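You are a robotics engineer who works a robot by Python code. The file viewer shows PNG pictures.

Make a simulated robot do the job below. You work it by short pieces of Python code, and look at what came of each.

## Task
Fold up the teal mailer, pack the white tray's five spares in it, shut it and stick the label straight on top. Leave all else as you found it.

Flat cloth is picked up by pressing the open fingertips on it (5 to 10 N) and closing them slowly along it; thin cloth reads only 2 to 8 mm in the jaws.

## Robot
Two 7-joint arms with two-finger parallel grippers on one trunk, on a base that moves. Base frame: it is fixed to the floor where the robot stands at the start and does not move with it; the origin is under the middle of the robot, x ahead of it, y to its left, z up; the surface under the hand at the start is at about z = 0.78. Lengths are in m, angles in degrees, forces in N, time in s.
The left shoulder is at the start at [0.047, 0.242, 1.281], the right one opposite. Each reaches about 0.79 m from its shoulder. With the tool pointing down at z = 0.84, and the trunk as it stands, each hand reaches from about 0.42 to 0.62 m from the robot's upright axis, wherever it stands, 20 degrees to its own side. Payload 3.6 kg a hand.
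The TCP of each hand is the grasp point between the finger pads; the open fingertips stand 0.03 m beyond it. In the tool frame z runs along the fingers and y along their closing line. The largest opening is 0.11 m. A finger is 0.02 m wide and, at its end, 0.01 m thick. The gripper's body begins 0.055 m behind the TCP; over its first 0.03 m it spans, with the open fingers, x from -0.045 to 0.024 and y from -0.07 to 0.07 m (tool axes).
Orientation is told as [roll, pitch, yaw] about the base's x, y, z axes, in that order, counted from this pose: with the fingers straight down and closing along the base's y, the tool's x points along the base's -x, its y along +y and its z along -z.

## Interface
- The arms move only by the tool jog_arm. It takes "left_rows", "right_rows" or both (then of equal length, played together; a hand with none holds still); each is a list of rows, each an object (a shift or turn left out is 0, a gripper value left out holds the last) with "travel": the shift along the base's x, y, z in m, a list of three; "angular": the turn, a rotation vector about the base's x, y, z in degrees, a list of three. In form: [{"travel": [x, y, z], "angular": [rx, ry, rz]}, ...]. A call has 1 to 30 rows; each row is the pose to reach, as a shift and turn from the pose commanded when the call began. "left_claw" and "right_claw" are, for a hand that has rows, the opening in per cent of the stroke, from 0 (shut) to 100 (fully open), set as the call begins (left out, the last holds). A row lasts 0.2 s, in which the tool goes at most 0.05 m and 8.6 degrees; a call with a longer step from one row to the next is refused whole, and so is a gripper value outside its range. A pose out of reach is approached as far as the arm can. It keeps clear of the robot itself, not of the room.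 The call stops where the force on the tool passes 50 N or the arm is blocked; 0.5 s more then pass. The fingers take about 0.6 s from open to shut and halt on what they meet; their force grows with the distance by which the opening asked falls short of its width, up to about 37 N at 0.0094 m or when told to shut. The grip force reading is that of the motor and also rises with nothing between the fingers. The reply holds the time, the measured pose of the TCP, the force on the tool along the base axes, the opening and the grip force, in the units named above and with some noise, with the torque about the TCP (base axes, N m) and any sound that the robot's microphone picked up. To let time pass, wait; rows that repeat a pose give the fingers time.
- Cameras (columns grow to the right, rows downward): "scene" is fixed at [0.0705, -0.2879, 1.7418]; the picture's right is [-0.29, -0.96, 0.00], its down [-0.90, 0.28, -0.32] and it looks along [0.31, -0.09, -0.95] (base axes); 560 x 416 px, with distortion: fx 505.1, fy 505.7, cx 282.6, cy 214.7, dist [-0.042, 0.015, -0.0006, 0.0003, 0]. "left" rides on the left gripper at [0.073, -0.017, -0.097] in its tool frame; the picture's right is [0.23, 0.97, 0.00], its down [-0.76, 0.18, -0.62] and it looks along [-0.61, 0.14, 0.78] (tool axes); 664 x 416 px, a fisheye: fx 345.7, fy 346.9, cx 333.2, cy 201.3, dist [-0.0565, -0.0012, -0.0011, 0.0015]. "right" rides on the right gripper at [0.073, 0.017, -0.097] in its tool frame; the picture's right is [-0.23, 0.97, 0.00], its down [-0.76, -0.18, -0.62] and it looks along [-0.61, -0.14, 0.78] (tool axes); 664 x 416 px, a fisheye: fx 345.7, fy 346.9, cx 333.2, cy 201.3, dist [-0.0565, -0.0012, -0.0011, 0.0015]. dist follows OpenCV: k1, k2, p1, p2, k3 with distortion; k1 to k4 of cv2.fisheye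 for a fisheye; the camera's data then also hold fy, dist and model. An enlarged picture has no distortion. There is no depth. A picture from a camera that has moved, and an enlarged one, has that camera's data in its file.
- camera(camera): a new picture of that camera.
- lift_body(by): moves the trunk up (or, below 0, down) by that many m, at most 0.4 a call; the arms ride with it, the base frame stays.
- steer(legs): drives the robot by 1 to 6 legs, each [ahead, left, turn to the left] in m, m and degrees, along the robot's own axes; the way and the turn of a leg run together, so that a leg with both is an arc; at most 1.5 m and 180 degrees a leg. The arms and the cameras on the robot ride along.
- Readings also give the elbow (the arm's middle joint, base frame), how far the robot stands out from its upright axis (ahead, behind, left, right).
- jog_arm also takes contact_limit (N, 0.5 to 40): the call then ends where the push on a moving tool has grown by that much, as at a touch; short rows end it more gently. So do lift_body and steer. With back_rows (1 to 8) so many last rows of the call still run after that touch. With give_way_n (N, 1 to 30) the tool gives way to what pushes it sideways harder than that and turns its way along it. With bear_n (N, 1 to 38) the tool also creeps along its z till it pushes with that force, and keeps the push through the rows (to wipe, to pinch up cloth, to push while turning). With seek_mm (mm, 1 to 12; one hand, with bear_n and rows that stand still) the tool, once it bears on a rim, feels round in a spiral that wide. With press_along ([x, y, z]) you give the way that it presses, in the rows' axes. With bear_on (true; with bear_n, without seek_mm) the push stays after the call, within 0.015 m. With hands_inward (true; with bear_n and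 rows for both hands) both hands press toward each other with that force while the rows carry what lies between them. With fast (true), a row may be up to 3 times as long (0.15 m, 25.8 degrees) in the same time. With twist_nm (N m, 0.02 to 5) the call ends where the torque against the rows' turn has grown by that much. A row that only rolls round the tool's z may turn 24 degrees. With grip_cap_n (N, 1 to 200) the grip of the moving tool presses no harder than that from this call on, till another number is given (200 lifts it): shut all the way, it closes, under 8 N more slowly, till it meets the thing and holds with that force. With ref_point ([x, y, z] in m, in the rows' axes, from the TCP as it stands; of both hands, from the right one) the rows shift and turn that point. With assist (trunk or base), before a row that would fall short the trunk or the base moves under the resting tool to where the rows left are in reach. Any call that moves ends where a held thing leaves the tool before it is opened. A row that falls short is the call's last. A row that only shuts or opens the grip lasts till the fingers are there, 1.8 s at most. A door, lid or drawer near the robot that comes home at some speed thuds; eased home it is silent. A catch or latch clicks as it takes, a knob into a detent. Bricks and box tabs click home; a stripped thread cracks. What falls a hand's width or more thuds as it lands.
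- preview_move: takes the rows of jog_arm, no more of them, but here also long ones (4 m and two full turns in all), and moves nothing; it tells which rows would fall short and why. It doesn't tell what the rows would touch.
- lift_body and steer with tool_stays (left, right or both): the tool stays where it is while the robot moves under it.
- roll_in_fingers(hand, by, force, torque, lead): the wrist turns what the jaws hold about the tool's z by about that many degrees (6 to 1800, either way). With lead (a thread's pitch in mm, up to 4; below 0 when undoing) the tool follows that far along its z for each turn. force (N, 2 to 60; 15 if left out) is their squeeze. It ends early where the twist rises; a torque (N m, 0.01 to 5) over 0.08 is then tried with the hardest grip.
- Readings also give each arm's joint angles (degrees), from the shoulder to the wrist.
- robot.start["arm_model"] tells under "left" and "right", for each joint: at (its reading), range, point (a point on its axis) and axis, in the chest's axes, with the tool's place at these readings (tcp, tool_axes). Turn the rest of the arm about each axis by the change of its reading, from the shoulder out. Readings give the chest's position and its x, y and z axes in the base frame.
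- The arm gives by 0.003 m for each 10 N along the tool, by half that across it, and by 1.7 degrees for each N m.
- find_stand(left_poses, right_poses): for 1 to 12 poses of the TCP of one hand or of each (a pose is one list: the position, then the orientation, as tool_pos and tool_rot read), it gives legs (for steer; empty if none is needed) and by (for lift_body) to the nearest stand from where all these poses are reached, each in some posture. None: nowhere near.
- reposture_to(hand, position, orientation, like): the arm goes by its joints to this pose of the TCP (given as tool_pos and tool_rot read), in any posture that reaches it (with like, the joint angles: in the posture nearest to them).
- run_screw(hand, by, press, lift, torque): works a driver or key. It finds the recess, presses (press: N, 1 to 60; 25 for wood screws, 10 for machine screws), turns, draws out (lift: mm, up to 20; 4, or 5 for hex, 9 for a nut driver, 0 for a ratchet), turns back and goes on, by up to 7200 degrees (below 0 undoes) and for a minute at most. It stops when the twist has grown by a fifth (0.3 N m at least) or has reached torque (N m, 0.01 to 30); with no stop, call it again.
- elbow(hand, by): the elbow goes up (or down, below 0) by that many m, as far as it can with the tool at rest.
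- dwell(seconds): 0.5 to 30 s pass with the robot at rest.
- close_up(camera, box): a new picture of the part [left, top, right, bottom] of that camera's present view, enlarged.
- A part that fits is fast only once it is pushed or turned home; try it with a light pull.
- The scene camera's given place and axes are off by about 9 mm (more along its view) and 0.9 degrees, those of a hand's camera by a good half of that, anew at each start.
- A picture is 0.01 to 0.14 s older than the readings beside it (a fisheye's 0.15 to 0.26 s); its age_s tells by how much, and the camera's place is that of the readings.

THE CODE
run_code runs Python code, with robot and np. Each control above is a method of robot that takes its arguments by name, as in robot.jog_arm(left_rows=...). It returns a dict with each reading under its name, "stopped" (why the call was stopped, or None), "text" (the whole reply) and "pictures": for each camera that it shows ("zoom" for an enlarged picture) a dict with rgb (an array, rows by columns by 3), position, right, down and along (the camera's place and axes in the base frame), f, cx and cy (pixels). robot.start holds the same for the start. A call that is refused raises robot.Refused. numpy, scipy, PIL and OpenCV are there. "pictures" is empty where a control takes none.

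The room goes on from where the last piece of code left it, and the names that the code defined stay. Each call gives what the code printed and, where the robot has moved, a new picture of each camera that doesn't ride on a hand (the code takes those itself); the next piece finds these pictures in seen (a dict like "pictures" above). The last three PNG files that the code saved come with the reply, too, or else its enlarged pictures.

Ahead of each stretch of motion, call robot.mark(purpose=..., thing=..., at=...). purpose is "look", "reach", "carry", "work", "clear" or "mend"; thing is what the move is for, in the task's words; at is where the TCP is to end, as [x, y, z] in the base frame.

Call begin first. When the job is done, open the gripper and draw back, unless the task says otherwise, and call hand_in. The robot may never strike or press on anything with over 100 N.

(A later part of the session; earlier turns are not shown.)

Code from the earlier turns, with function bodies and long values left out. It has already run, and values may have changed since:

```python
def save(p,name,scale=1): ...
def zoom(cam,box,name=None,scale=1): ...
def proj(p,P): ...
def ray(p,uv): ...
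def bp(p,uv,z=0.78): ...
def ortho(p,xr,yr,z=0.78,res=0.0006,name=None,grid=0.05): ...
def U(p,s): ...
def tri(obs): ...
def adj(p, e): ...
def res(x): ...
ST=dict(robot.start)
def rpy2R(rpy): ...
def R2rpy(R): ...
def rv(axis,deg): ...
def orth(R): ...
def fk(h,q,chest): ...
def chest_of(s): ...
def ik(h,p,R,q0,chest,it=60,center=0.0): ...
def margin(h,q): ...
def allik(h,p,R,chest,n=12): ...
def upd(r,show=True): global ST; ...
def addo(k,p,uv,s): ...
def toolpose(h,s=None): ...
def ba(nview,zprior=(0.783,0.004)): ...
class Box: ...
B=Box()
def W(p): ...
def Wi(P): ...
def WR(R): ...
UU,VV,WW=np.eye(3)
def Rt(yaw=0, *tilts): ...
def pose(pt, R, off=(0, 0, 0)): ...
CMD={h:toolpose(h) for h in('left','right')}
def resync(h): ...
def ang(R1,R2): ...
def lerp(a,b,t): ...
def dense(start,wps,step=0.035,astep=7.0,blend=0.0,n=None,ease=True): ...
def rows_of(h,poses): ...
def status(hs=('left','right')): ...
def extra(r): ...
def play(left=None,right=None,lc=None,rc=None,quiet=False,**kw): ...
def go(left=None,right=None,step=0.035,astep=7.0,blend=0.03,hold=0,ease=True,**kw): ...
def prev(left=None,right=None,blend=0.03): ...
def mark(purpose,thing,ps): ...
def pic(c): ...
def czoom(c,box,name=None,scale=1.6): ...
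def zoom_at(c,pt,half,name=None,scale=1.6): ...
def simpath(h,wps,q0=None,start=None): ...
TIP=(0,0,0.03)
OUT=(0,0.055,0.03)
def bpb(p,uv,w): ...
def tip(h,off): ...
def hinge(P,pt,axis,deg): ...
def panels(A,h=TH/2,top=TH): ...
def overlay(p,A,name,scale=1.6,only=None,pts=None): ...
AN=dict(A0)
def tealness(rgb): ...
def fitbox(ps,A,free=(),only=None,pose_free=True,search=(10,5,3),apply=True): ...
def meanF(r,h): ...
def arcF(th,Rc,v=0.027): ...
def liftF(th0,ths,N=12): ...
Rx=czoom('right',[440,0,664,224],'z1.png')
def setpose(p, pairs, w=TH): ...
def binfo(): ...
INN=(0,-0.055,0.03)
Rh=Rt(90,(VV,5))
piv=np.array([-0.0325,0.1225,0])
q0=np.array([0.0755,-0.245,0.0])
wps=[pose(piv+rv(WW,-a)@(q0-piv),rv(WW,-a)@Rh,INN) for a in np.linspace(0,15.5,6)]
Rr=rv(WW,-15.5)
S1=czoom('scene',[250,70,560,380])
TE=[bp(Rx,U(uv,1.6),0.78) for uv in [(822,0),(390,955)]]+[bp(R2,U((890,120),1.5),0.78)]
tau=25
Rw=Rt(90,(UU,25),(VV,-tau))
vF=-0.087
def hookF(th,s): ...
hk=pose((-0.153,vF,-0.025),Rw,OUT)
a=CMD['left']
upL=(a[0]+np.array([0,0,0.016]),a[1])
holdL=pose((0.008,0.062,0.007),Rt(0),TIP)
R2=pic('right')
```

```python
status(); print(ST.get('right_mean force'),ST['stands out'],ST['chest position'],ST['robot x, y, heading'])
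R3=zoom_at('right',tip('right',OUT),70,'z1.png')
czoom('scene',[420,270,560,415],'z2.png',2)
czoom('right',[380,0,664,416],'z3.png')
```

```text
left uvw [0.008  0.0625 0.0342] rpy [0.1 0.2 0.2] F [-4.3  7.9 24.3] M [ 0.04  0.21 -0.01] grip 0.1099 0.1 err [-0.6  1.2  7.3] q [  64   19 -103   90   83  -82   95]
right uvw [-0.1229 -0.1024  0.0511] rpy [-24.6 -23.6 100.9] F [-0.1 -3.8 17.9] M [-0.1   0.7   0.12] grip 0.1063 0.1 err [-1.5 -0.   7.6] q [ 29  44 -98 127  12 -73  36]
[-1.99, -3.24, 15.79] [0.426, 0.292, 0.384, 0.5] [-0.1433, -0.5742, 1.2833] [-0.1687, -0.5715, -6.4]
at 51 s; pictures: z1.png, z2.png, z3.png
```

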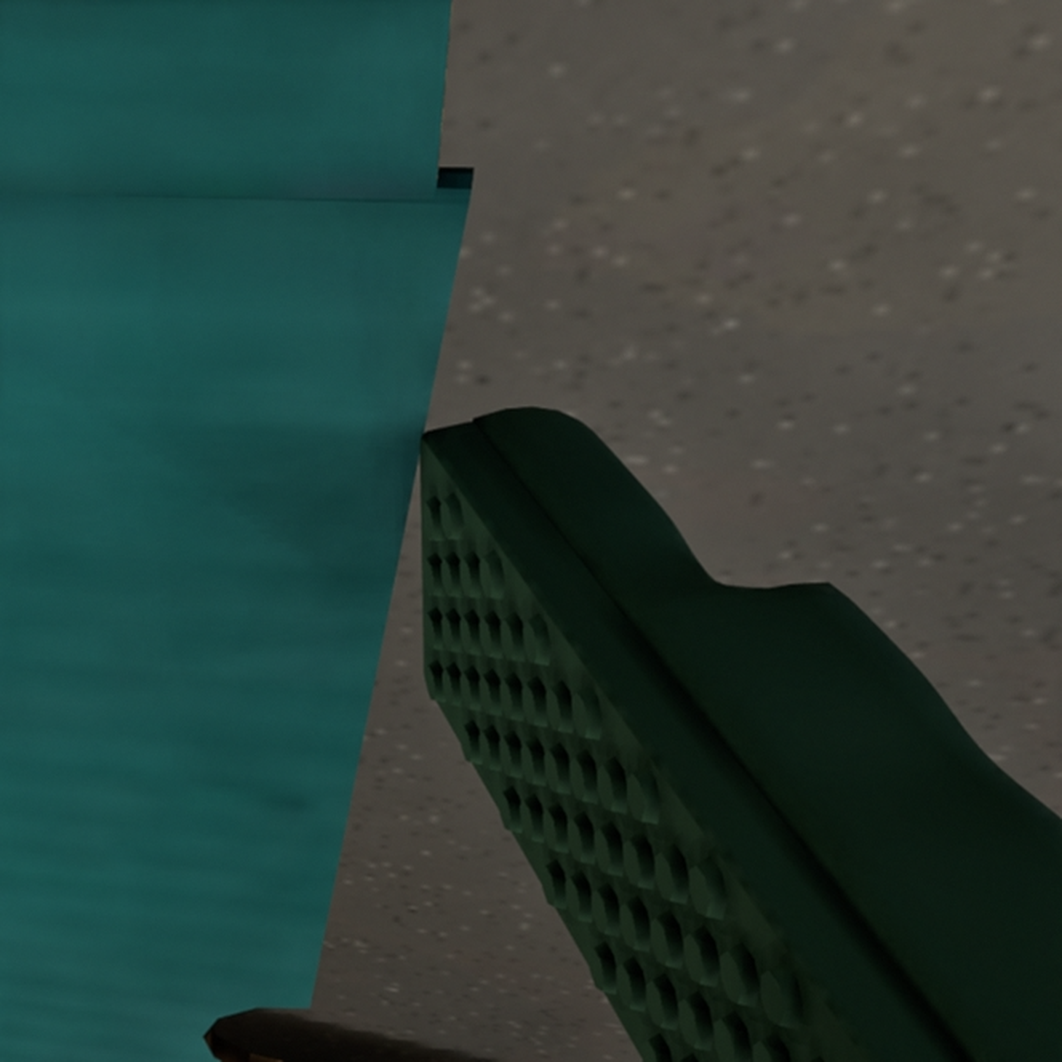

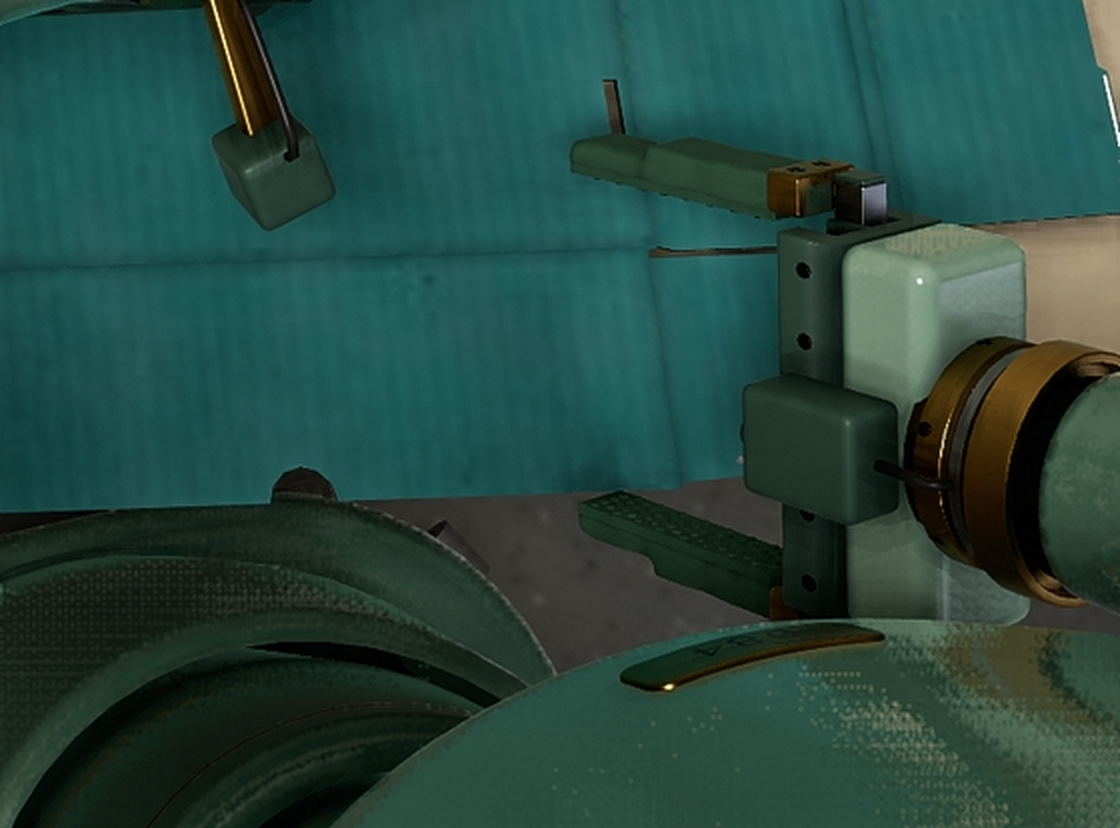

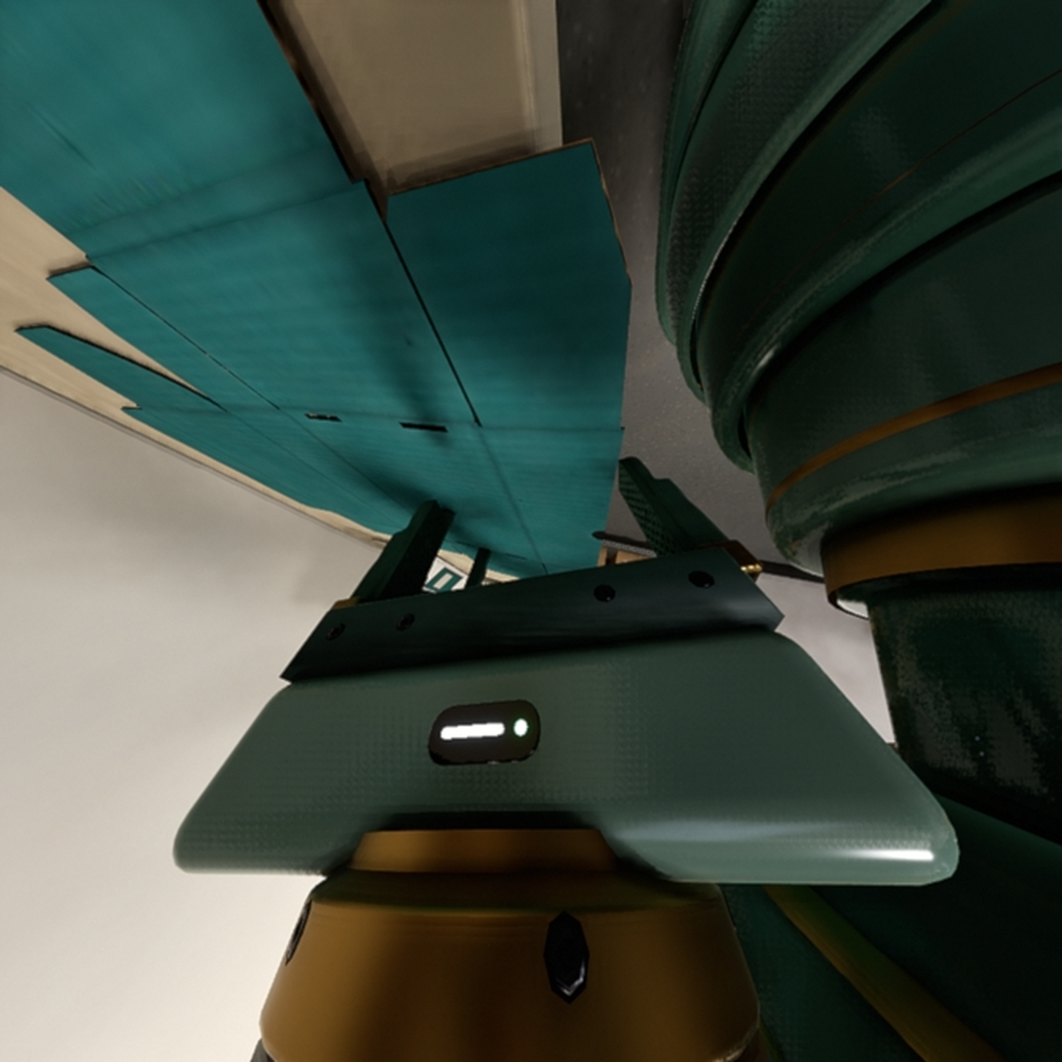

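```python
CMD['right']=(W([-0.1222,-0.1026,0.0447]),CMD['right'][1])
hk=pose((-0.155,vF,-0.025),Rw,OUT)
mark('mend','teal mailer (finger caught on the front wall edge)',hk)
r=go(right=[pose((-0.165,vF,0.010),Rw,OUT),pose((-0.174,vF,0.006),Rw,OUT)],step=0.008,blend=0,rc=100)
r=go(right=[pose((-0.168,vF,-0.008),Rw,OUT),hk],step=0.008,blend=0,contact_limit=6)
print(tip('right',OUT)); status(['left'])
S1=czoom('scene',[250,70,560,380]); fitbox([S1],AN,search=(10,5,3)); binfo()
R3=zoom_at('right',tip('right',OUT),70,'z1.png')
```

```text
>> right joints allow a turn about the tool's z of: [230.0, -260.0] | stops so far: 1, the hardest at 55 N
right uvw [-0.1334 -0.0998  0.0547] rpy [-28.4 -22.1 101.3] F [-0.2  1.3  0.3] M [0.   0.   0.02] grip 0.1097 0.0 err [ 2.2 -0.1  0.8] q [ 25  42 -98 128   6 -79  38]
  >> right joints allow a turn about the tool's z of: [240.0, -260.0] | stops so far: 1, the hardest at 55 N
right uvw [-0.1156 -0.1009  0.0228] rpy [-28.5 -22.1 101.3] F [ 0.  -0.4  0.9] M [-0.01  0.02 -0.03] grip 0.1097 0.0 err [ 1.  -1.2 -0.1] q [ 28  41 -99 120   4 -71  38]
[-0.15284167 -0.08814815 -0.02594305]
left uvw [0.0083 0.0636 0.0326] rpy [0.1 0.1 0.2] F [-5.4  9.3 30.1] M [ 0.1   0.17 -0.04] grip 0.1099 0.1 err [-0.4  2.3  5.7] q [  63   19 -103   89   82  -82   95]
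fit du,dv(mm),dyaw [-0.71  0.95 -0.84] {} n [195] rms 0.62
box at [ 0.1831 -0.6095  0.78  ] yaw -16.1
at 55 s; pictures: scene, z1.png
```

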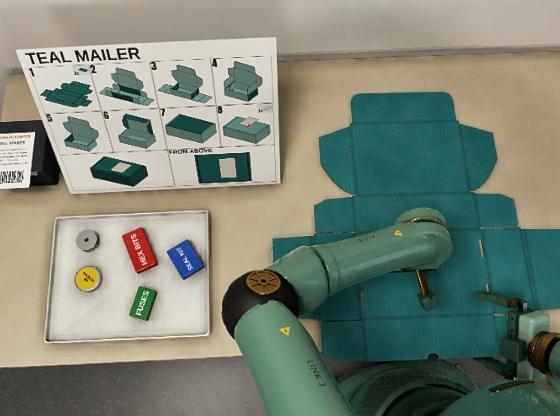

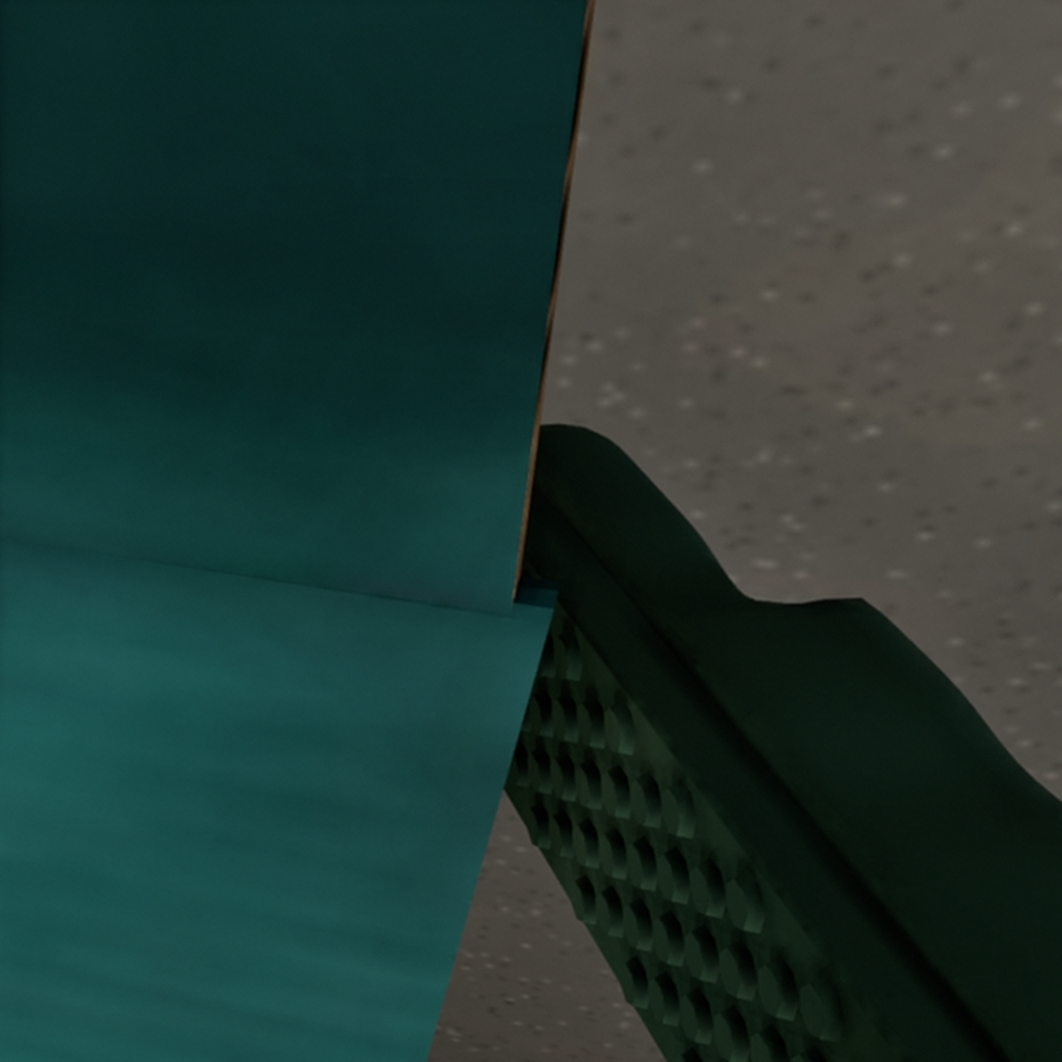

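```python
def tipF(th,r):
    t=np.radians(th); return pose((-0.0835-r*np.cos(t)-0.003*np.sin(t),vF,0.0015+r*np.sin(t)-0.002*np.cos(t)),Rw,OUT)
def momF(r,th):
    F=-meanF(r,'right'); t=np.radians(th); return F.round(2), 'tang',round(F[0]*np.sin(t)+F[2]*np.cos(t),2),'radial',round(F[0]*np.cos(t)-F[2]*np.sin(t),2)
mark('work','teal mailer (front wall)',tipF(112,0.055))
r=go(right=[hookF(0,0.027),hookF(10,0.0255),hookF(20,0.024),hookF(35,0.022)],step=0.012,blend=0,hold=3)
print(momF(r,35),tip('right',OUT))
R2=pic('right'); AN['F']=35; overlay(R2,AN,'r.png',1.5,only=['F','eF','base'])
```

```text
>> right joints allow a turn about the tool's z of: [230.0, -260.0] | stops so far: 1, the hardest at 55 N
right uvw [-0.0977 -0.1013  0.0703] rpy [-28.6 -21.8 101.7] F [-2.6 -2.1 -4.4] M [-0.1  -0.05  0.12] grip 0.1097 0.0 err [ 0.4 -1.6 -1.7] q [ 31  43 -96 129  13 -79  37]
(array([2.53, 1.15, 3.44]), 'tang', np.float64(4.27), 'radial', np.float64(0.1)) [-0.13489107 -0.0890197   0.02139893]
at 57 s; pictures: scene, r.png
```

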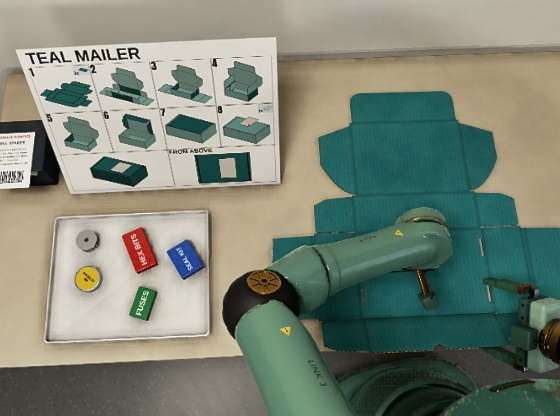

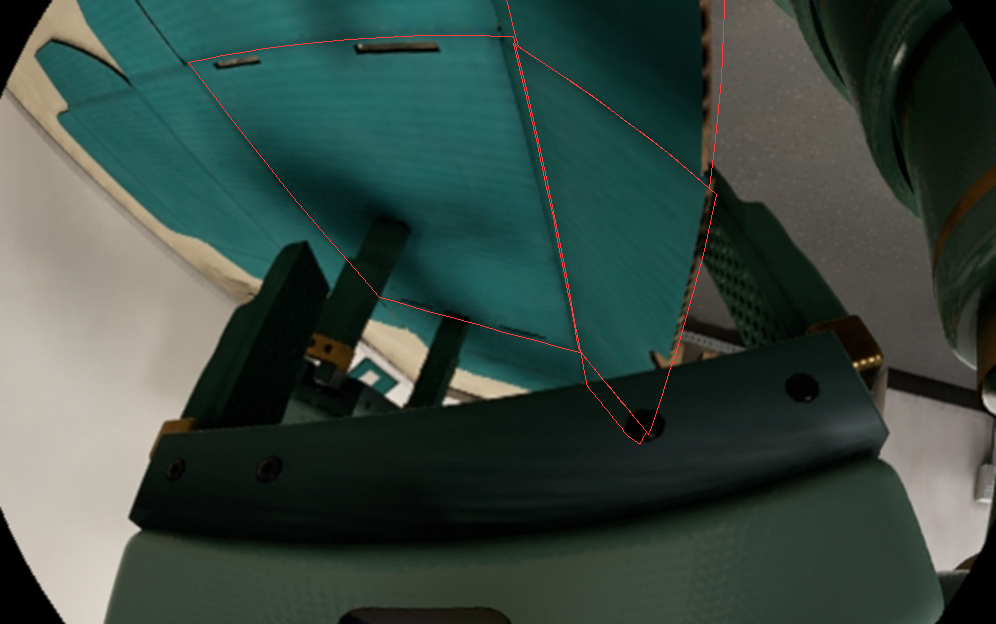

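```python
r=go(right=[hookF(48,0.021),hookF(60,0.021)]+[tipF(t,0.055) for t in(72,85,100,115)],step=0.014,blend=0,hold=3)
print(momF(r,115),tip('right',OUT))
Ra=pic('right'); Sa=czoom('scene',[280,220,540,380])
r=go(right=[tipF(t,0.055) for t in(103,92)],step=0.012,blend=0,hold=3)
print(momF(r,92),tip('right',OUT))
AN['F']=115; overlay(Ra,AN,'z1.png',1.5,only=['F','eF','base'])
R2=pic('right'); AN['F']=92; overlay(R2,AN,'r.png',1.5,only=['F','eF','base'])
S1=czoom('scene',[280,220,540,380]); overlay(S1,AN,'z2.png',2,only=['F','eF','base'])
```

```text
>> right joints allow a turn about the tool's z of: [220.0, -250.0] | stops so far: 1, the hardest at 55 N
right uvw [-0.0247 -0.1004  0.0994] rpy [-27.9 -22.3 101.3] F [-4.5 -0.5  2.4] M [0.   0.25 0.02] grip 0.1097 0.2 err [-0.1 -0.7 -0.7] q [ 40  45 -90 128  27 -74  29]
(array([ 4.26, -0.2 , -1.23]), 'tang', np.float64(4.38), 'radial', np.float64(-0.69)) [-0.06246659 -0.08773884  0.05105862]
  >> right joints allow a turn about the tool's z of: [220.0, -260.0] | stops so far: 1, the hardest at 55 N
right uvw [-0.0458 -0.1014  0.1045] rpy [-28.1 -22.1 101.2] F [-3.  -0.4  0.1] M [-0.    0.12  0.01] grip 0.1097 0.0 err [ 0.4 -1.7  0.1] q [ 39  45 -92 131  26 -78  32]
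(array([2.21, 0.18, 0.01]), 'tang', np.float64(2.21), 'radial', np.float64(-0.09)) [-0.08339218 -0.0887639   0.0559782 ]
at 60 s; pictures: scene, z1.png, r.png, z2.png
```

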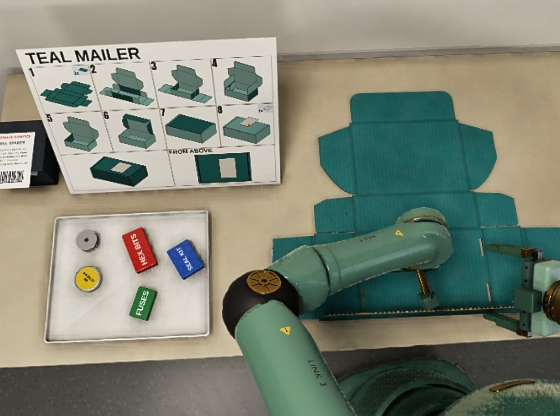

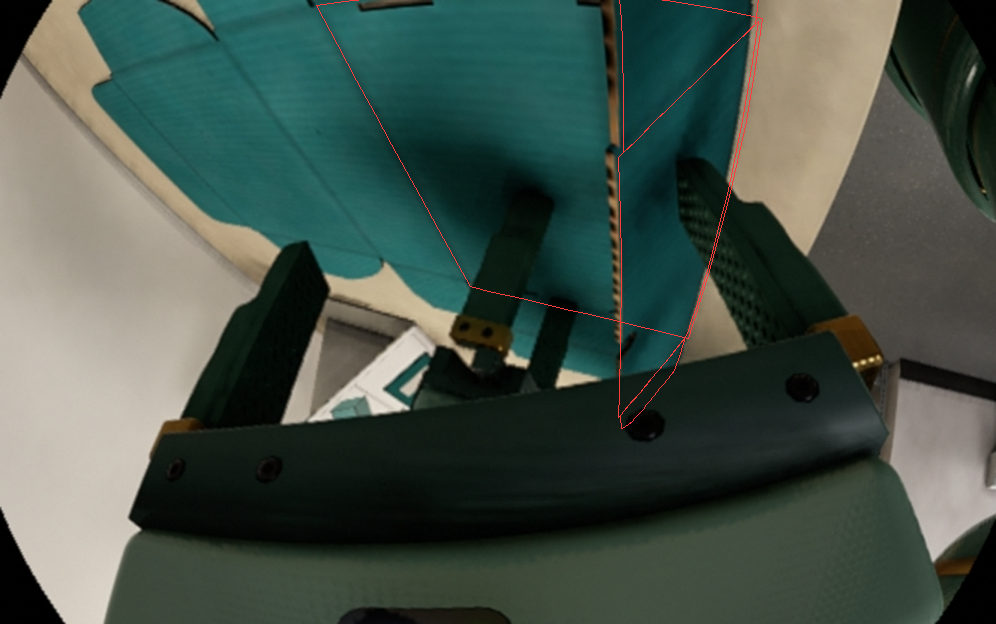

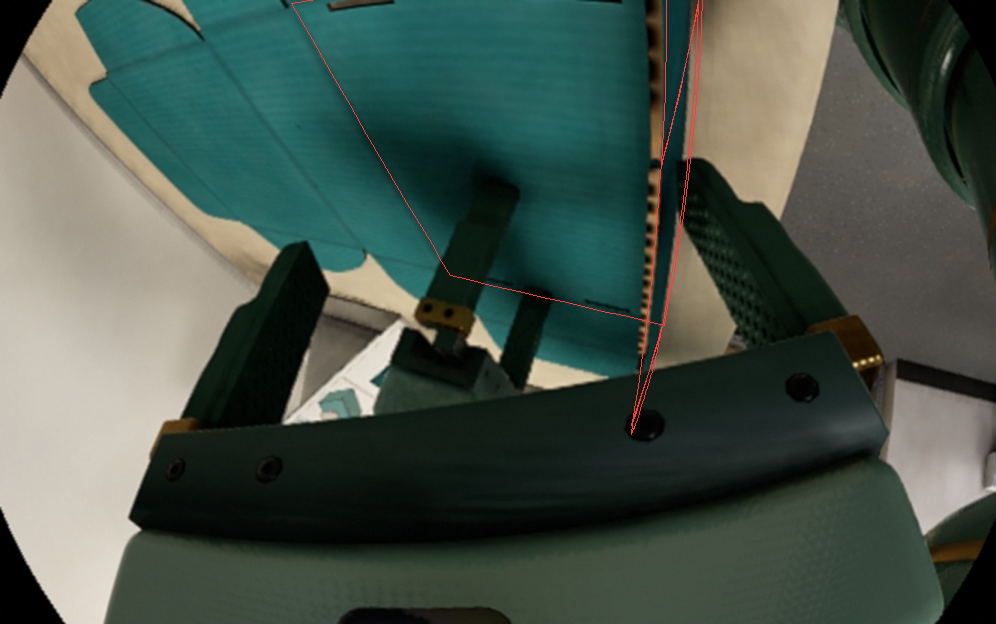

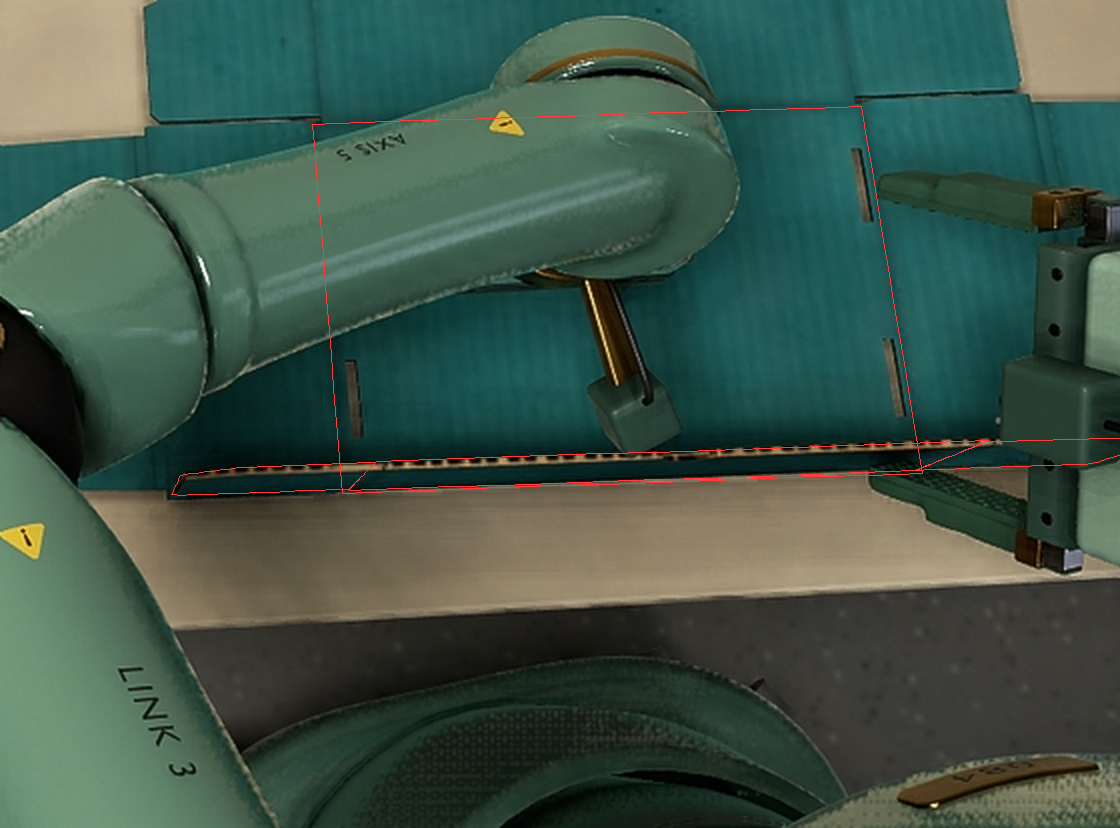

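```python
r=go(right=[tipF(t,0.055) for t in(105,118,130,140)],step=0.014,blend=0,hold=2)
print(momF(r,140),tip('right',OUT))
r=go(right=[tipF(t,0.055) for t in(128,114,100,92)],step=0.014,blend=0,hold=3)
print(momF(r,92),tip('right',OUT))
R2=pic('right'); AN['F']=92; overlay(R2,AN,'r.png',1.5,only=['F','eF','base'])
R3=zoom_at('right',tip('right',OUT),70,'z1.png')
```

```text
>> right joints allow a turn about the tool's z of: [220.0, -250.0] | stops so far: 1, the hardest at 55 N
right uvw [-0.0065 -0.1007  0.0879] rpy [-27.3 -22.3 101.1] F [-5.7 -1.8  5.5] M [-0.13  0.49  0.11] grip 0.1097 0.3 err [-1.6 -1.   1.6] q [ 43  44 -91 124  29 -69  27]
(array([ 6.84,  2.47, -4.92]), 'tang', np.float64(8.17), 'radial', np.float64(-2.08)) [-0.0447432  -0.08811441  0.03989619]
  >> right joints allow a turn about the tool's z of: [220.0, -260.0] | stops so far: 1, the hardest at 55 N
right uvw [-0.0468 -0.0993  0.1051] rpy [-28.3 -22.2 101.2] F [-1.1 -0.3 -0.9] M [-0.06  0.06  0.  ] grip 0.1097 0.0 err [-0.5  0.4  0.7] q [ 38  45 -91 131  26 -78  32]
(array([ 1.15, -0.19, -0.01]), 'tang', np.float64(1.15), 'radial', np.float64(-0.03)) [-0.08416397 -0.08647435  0.05650182]
at 63 s; pictures: scene, r.png, z1.png
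```

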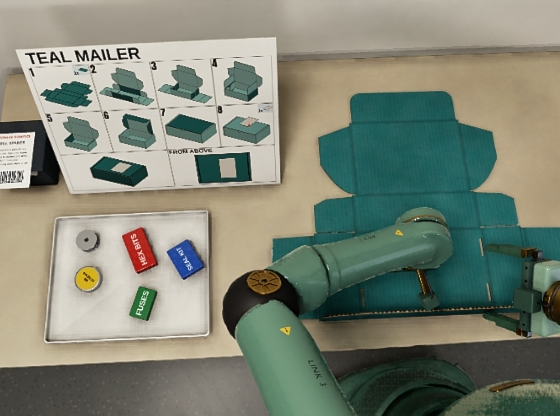

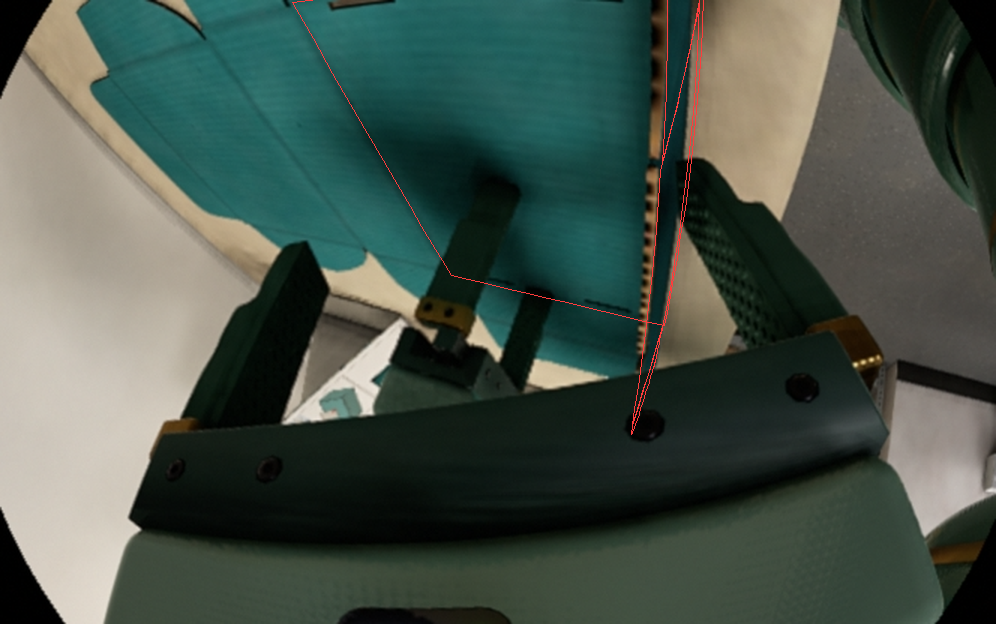

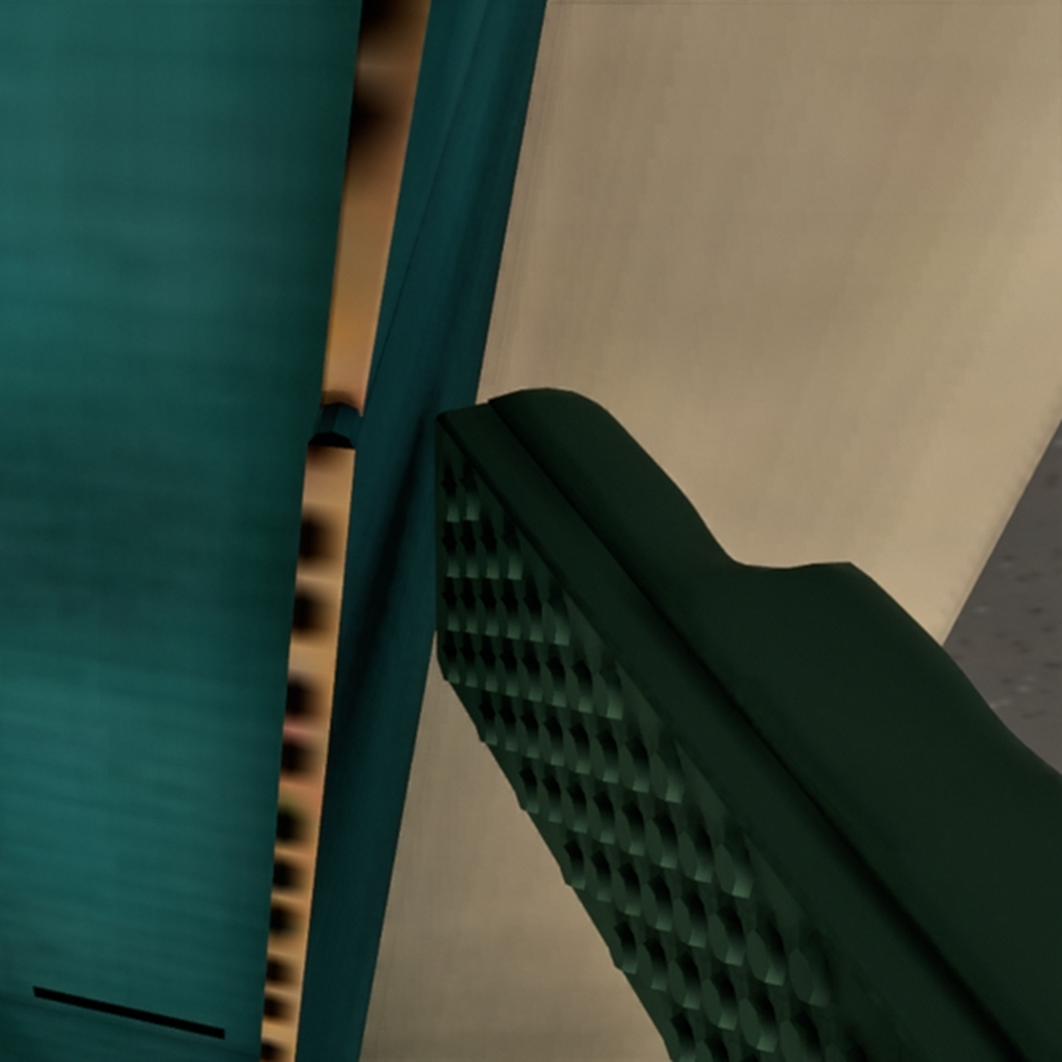

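```python
Rr=Rt(0,(UU,50)); print(Rr.round(2))
def earpt(su,sv,eps,rho=0.057,w=0.027,wall=80):
    e=np.radians(eps); Fa=wall+10*np.cos(e)
    H=np.array([su*(0.0825+(w+0.005)*np.tan(np.radians(90-Fa))),sv*0.124])
    d=np.array([-su*np.sin(e),sv*np.cos(e)]); n=np.array([su*np.cos(e),sv*np.sin(e)])
    c=0.01*abs(np.cos(e))+0.0064*abs(np.sin(e))+0.002
    return np.r_[H+rho*d+c*n,w]
w1=[pose((-0.108,vF-0.005,0.07),Rw,OUT),pose((-0.12,-0.15,0.115),Rt(60,(UU,32),(VV,-15)),OUT)]
w2=[pose((-0.125,-0.19,0.10),Rt(20,(UU,45)),TIP),pose((-0.125,-0.185,0.035),Rr,TIP),pose((-0.112,-0.181,0.027),Rr,TIP)]
w3=[pose(earpt(-1,-1,e),Rr,TIP) for e in range(0,146,15)]+[pose(earpt(-1,-1,143),Rr,TIP)]
print([earpt(-1,-1,e).round(3) for e in(0,45,90,143)])
q=simpath('right',w1+w2); q=simpath('right',w3,q,w2[-1])
prev(right=w1+w2+w3[::3])
```

```text
[[-1.    0.    0.  ]
 [ 0.    0.64  0.77]
 [ 0.    0.77 -0.64]]
[array([-0.094, -0.181,  0.027]), array([-0.053, -0.174,  0.027]), array([-0.031, -0.132,  0.027]), array([-0.048, -0.087,  0.027])]
right end q [ 11.  66. -71. 115.  99. -16.  19.] worst err 0.0000 min margin 3 elbow [-0.19 -0.56  0.35]
right end q [ 18.  49. -64. 108.  80. -33.  49.] worst err 0.0000 min margin 30 elbow [-0.16 -0.49  0.29]
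preview: every row is in reach
at 63 s; pictures: scene
```

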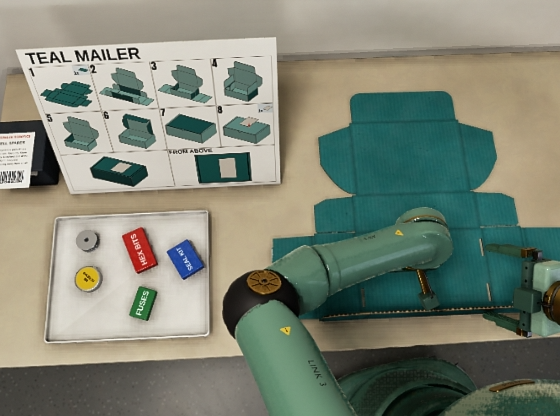

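```python
mark('reach','teal mailer (front right ear)',w2[-1])
go(right=w1,blend=0.015)
go(right=w2,blend=0.02,rc=0,step=0.025)
S1=czoom('scene',[250,150,560,380]); AN['F']=80
AN=fitbox([S1],AN,only=['base','Bk','eB','oR','oL','iR','iL','lid','d'],search=(6,3))
overlay(S1,AN,'z1.png',2); print(tip('right',TIP))
R2=pic('right'); overlay(R2,AN,'r.png',1.5,only=['F','eF','base'])
L2=pic('left'); overlay(L2,AN,'l.png',1.5,only=['F','eF','base','slot'])
```

```text
>> right joints allow a turn about the tool's z of: [190.0, -250.0] | stops so far: 1, the hardest at 55 N
right uvw [-0.0771 -0.1897  0.1374] rpy [  1.  -34.8  63.8] F [-0.3 -0.3  0. ] M [-0.01 -0.03  0.  ] grip 0.1097 0.1 err [-0.3 -0.5 -0.4] q [ 33  70 -84 142  31 -51  46]
  >> right joints allow a turn about the tool's z of: [140.0, -360.0] | stops so far: 1, the hardest at 55 N
right uvw [-0.1103 -0.2034  0.0475] rpy [49.  -0.2  0.3] F [ 0.5 -0.5  0.6] M [0.01 0.05 0.01] grip 0.0001 28.3 err [1.7 0.6 1.2] q [  54   64 -122  116   80    4   37]
fit du,dv(mm),dyaw [ 1.8  -1.29  0.34] {} n [88] rms 0.58
[-0.11320889 -0.17878299  0.02781835]
at 68 s; pictures: scene, z1.png, r.png, l.png
```

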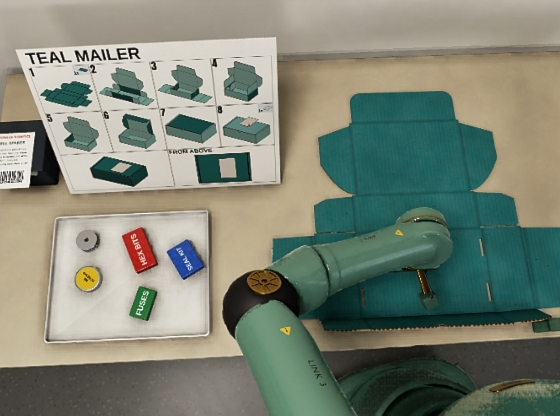

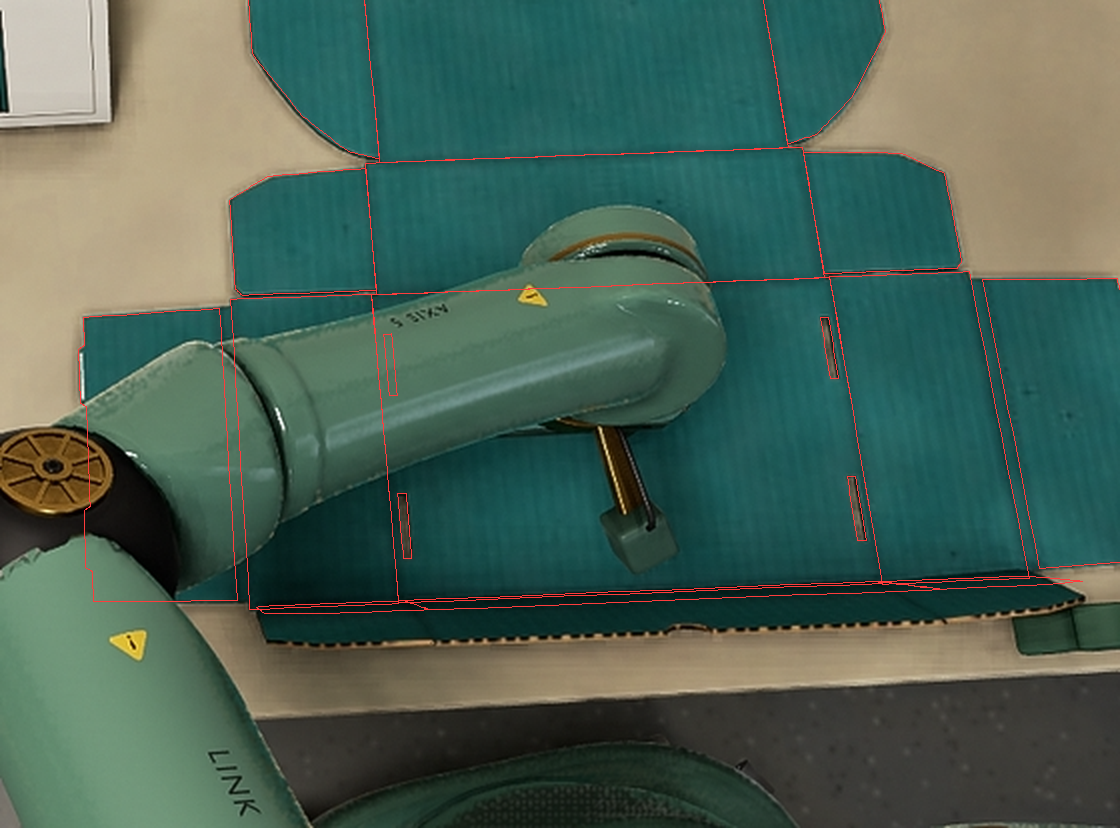

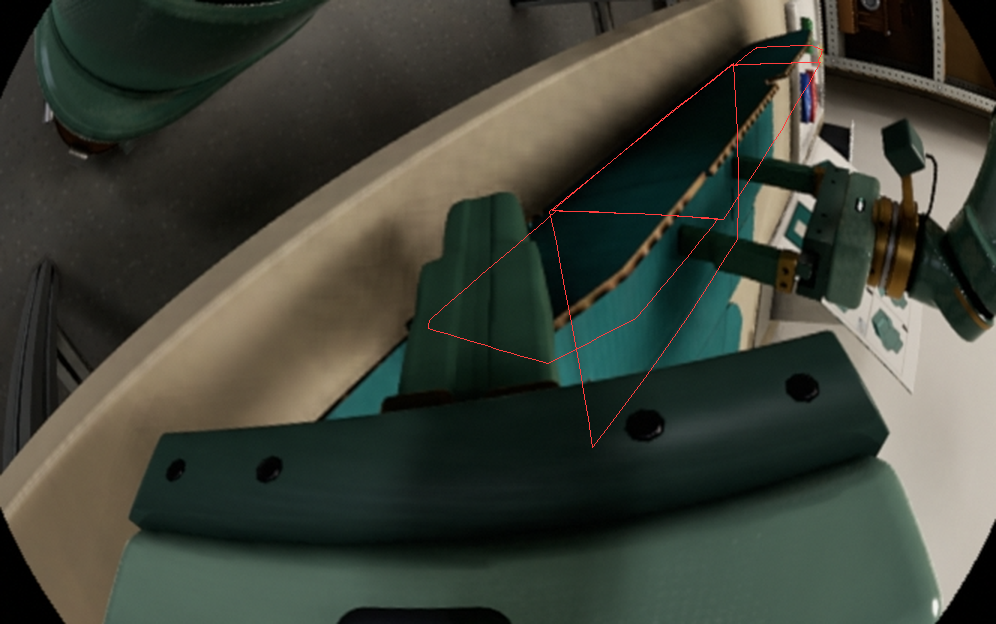

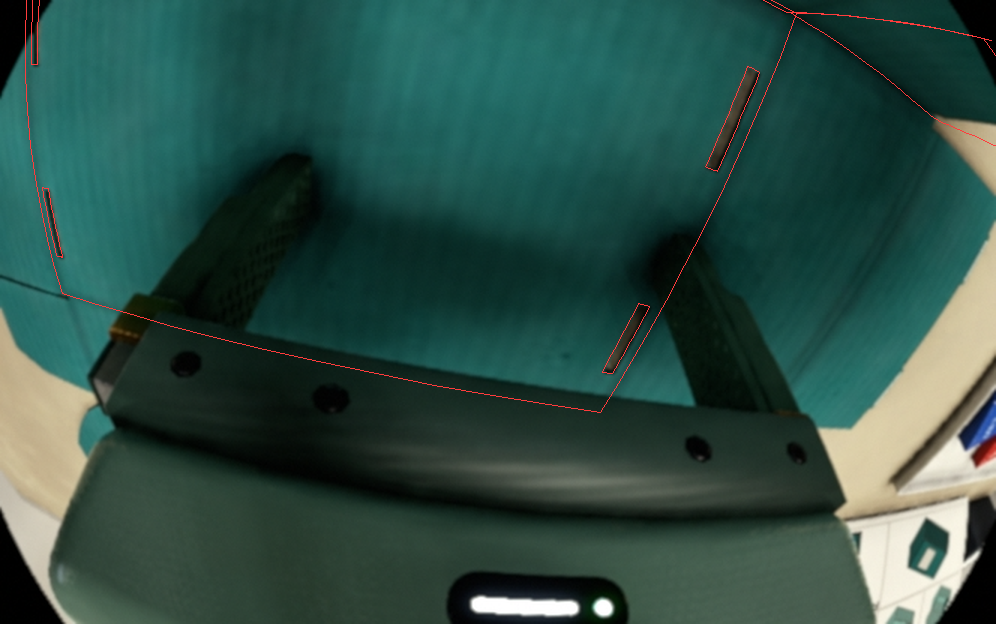

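```python
def fitang(p,A,key,panel,idx,uv,lo=0,hi=180):
    best=min(((np.linalg.norm(proj(p,W(panels({**A,key:a})[panel][idx]))-uv),a) for a in np.arange(lo,hi,0.5)))
    print(key,best); return best[1]
fitang(S1,AN,'F','F',1,U((945,620),2)); fitang(S1,AN,'F','F',2,U((434,638),2))
Sx=czoom('scene',[490,285,560,355],'z1.png',2)
Rx=czoom('right',[260,100,480,280],'z2.png')
```

```text
F (np.float64(0.21883180488522708), np.float64(69.0))
F (np.float64(1.2713867839366444), np.float64(70.0))
at 68 s; pictures: z1.png, z2.png
```

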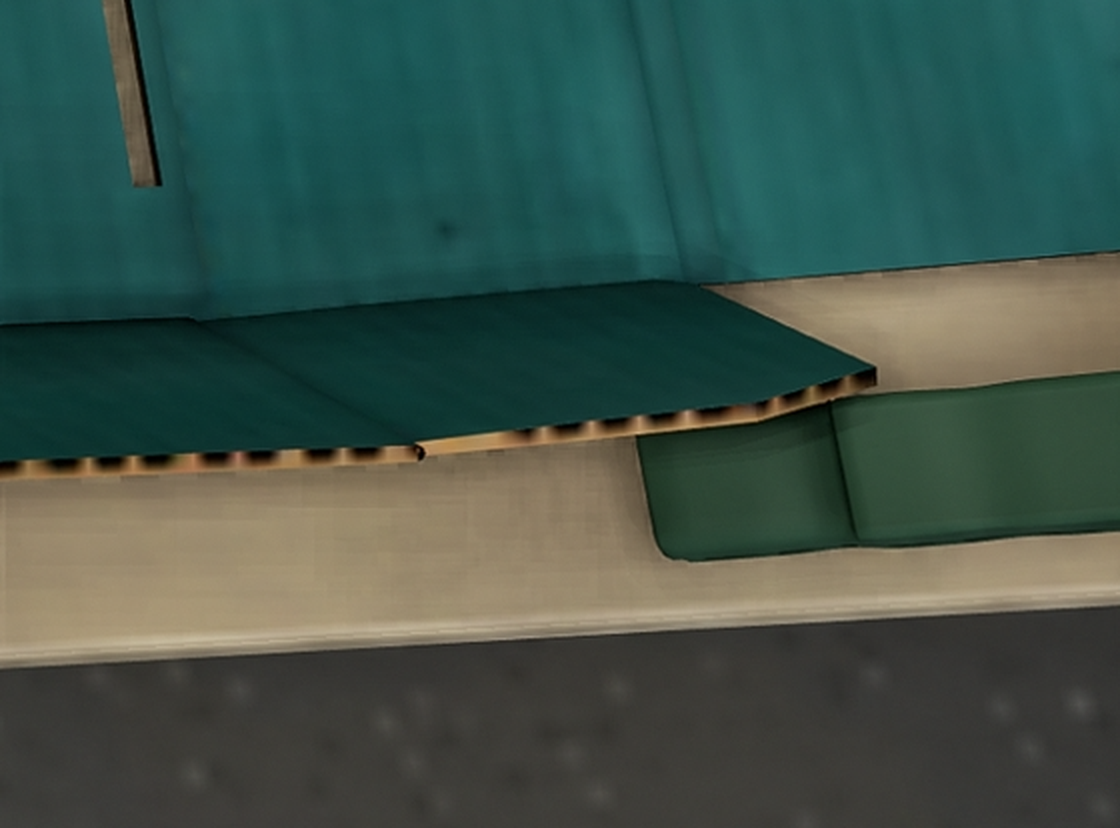

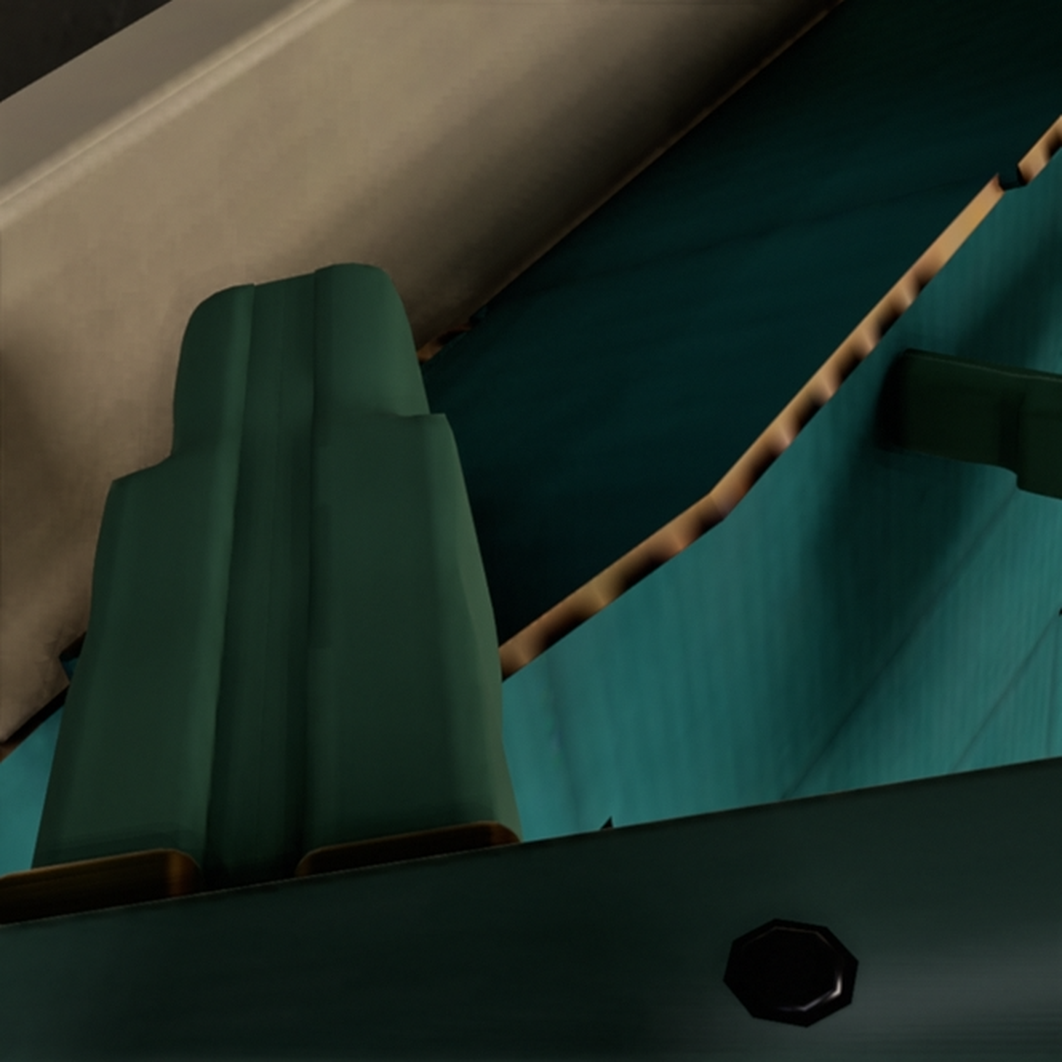

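```python
R25=Rt(0,(UU,25))
def rodF(th,r=0.060,v=-0.085):
    t=np.radians(th); e=np.array([-np.cos(t),0,np.sin(t)]); n=np.array([-np.sin(t),0,-np.cos(t)])
    c=0.01*abs(n[0])+0.0042*abs(n[2])+0.002
    return pose(np.array([-0.0825,v,0.002])+r*e+c*n,R25,TIP)
mark('work','teal mailer (front wall, over-fold)',rodF(160))
go(right=[pose((-0.125,-0.14,0.045),Rt(0,(UU,32)),TIP),rodF(66)]+[rodF(t) for t in(80,95,110,125)],step=0.018,blend=0.005,hold=3,quiet=True)
print(125,meanF(ST,'right'),tip('right',TIP))
for th in (138,148,158):
    r=go(right=[rodF(th-5),rodF(th)],step=0.007,blend=0,hold=3,quiet=True)
    m=momF(r,th); print(th,m,tip('right',TIP), 'M',round(m[2]*0.06,2))
    if m[2]>11: break
R2=pic('right'); AN['F']=th; overlay(R2,AN,'r.png',1.5,only=['F','eF','base'])
S1=czoom('scene',[280,220,540,380]); overlay(S1,AN,'z2.png',2,only=['F','eF','base'])
```

```text
>> right joints allow a turn about the tool's z of: [100.0, -330.0] | stops so far: 1, the hardest at 55 N
125 [-2.77  0.41 -0.73] [-0.05718959 -0.08438181  0.05839401]
  >> right joints allow a turn about the tool's z of: [100.0, -330.0] | stops so far: 1, the hardest at 55 N
138 (array([ 4.96,  0.81, -0.87]), 'tang', np.float64(3.97), 'radial', np.float64(-3.1)) [-0.04619319 -0.08475362  0.05087305] M 0.24
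  >> right joints allow a turn about the tool's z of: [80.0, -320.0] | stops so far: 1, the hardest at 55 N
148 (array([ 9.33,  1.95, -6.13]), 'tang', np.float64(10.14), 'radial', np.float64(-4.66)) [-0.03843682 -0.08580474  0.04449514] M 0.61
  >> right joints allow a turn about the tool's z of: [100.0, -320.0] | stops so far: 1, the hardest at 55 N
158 (array([ 11.1 ,   0.75, -12.59]), 'tang', np.float64(15.83), 'radial', np.float64(-5.58)) [-0.03392712 -0.08399931  0.03925857] M 0.95
at 75 s; pictures: scene, r.png, z2.png
```

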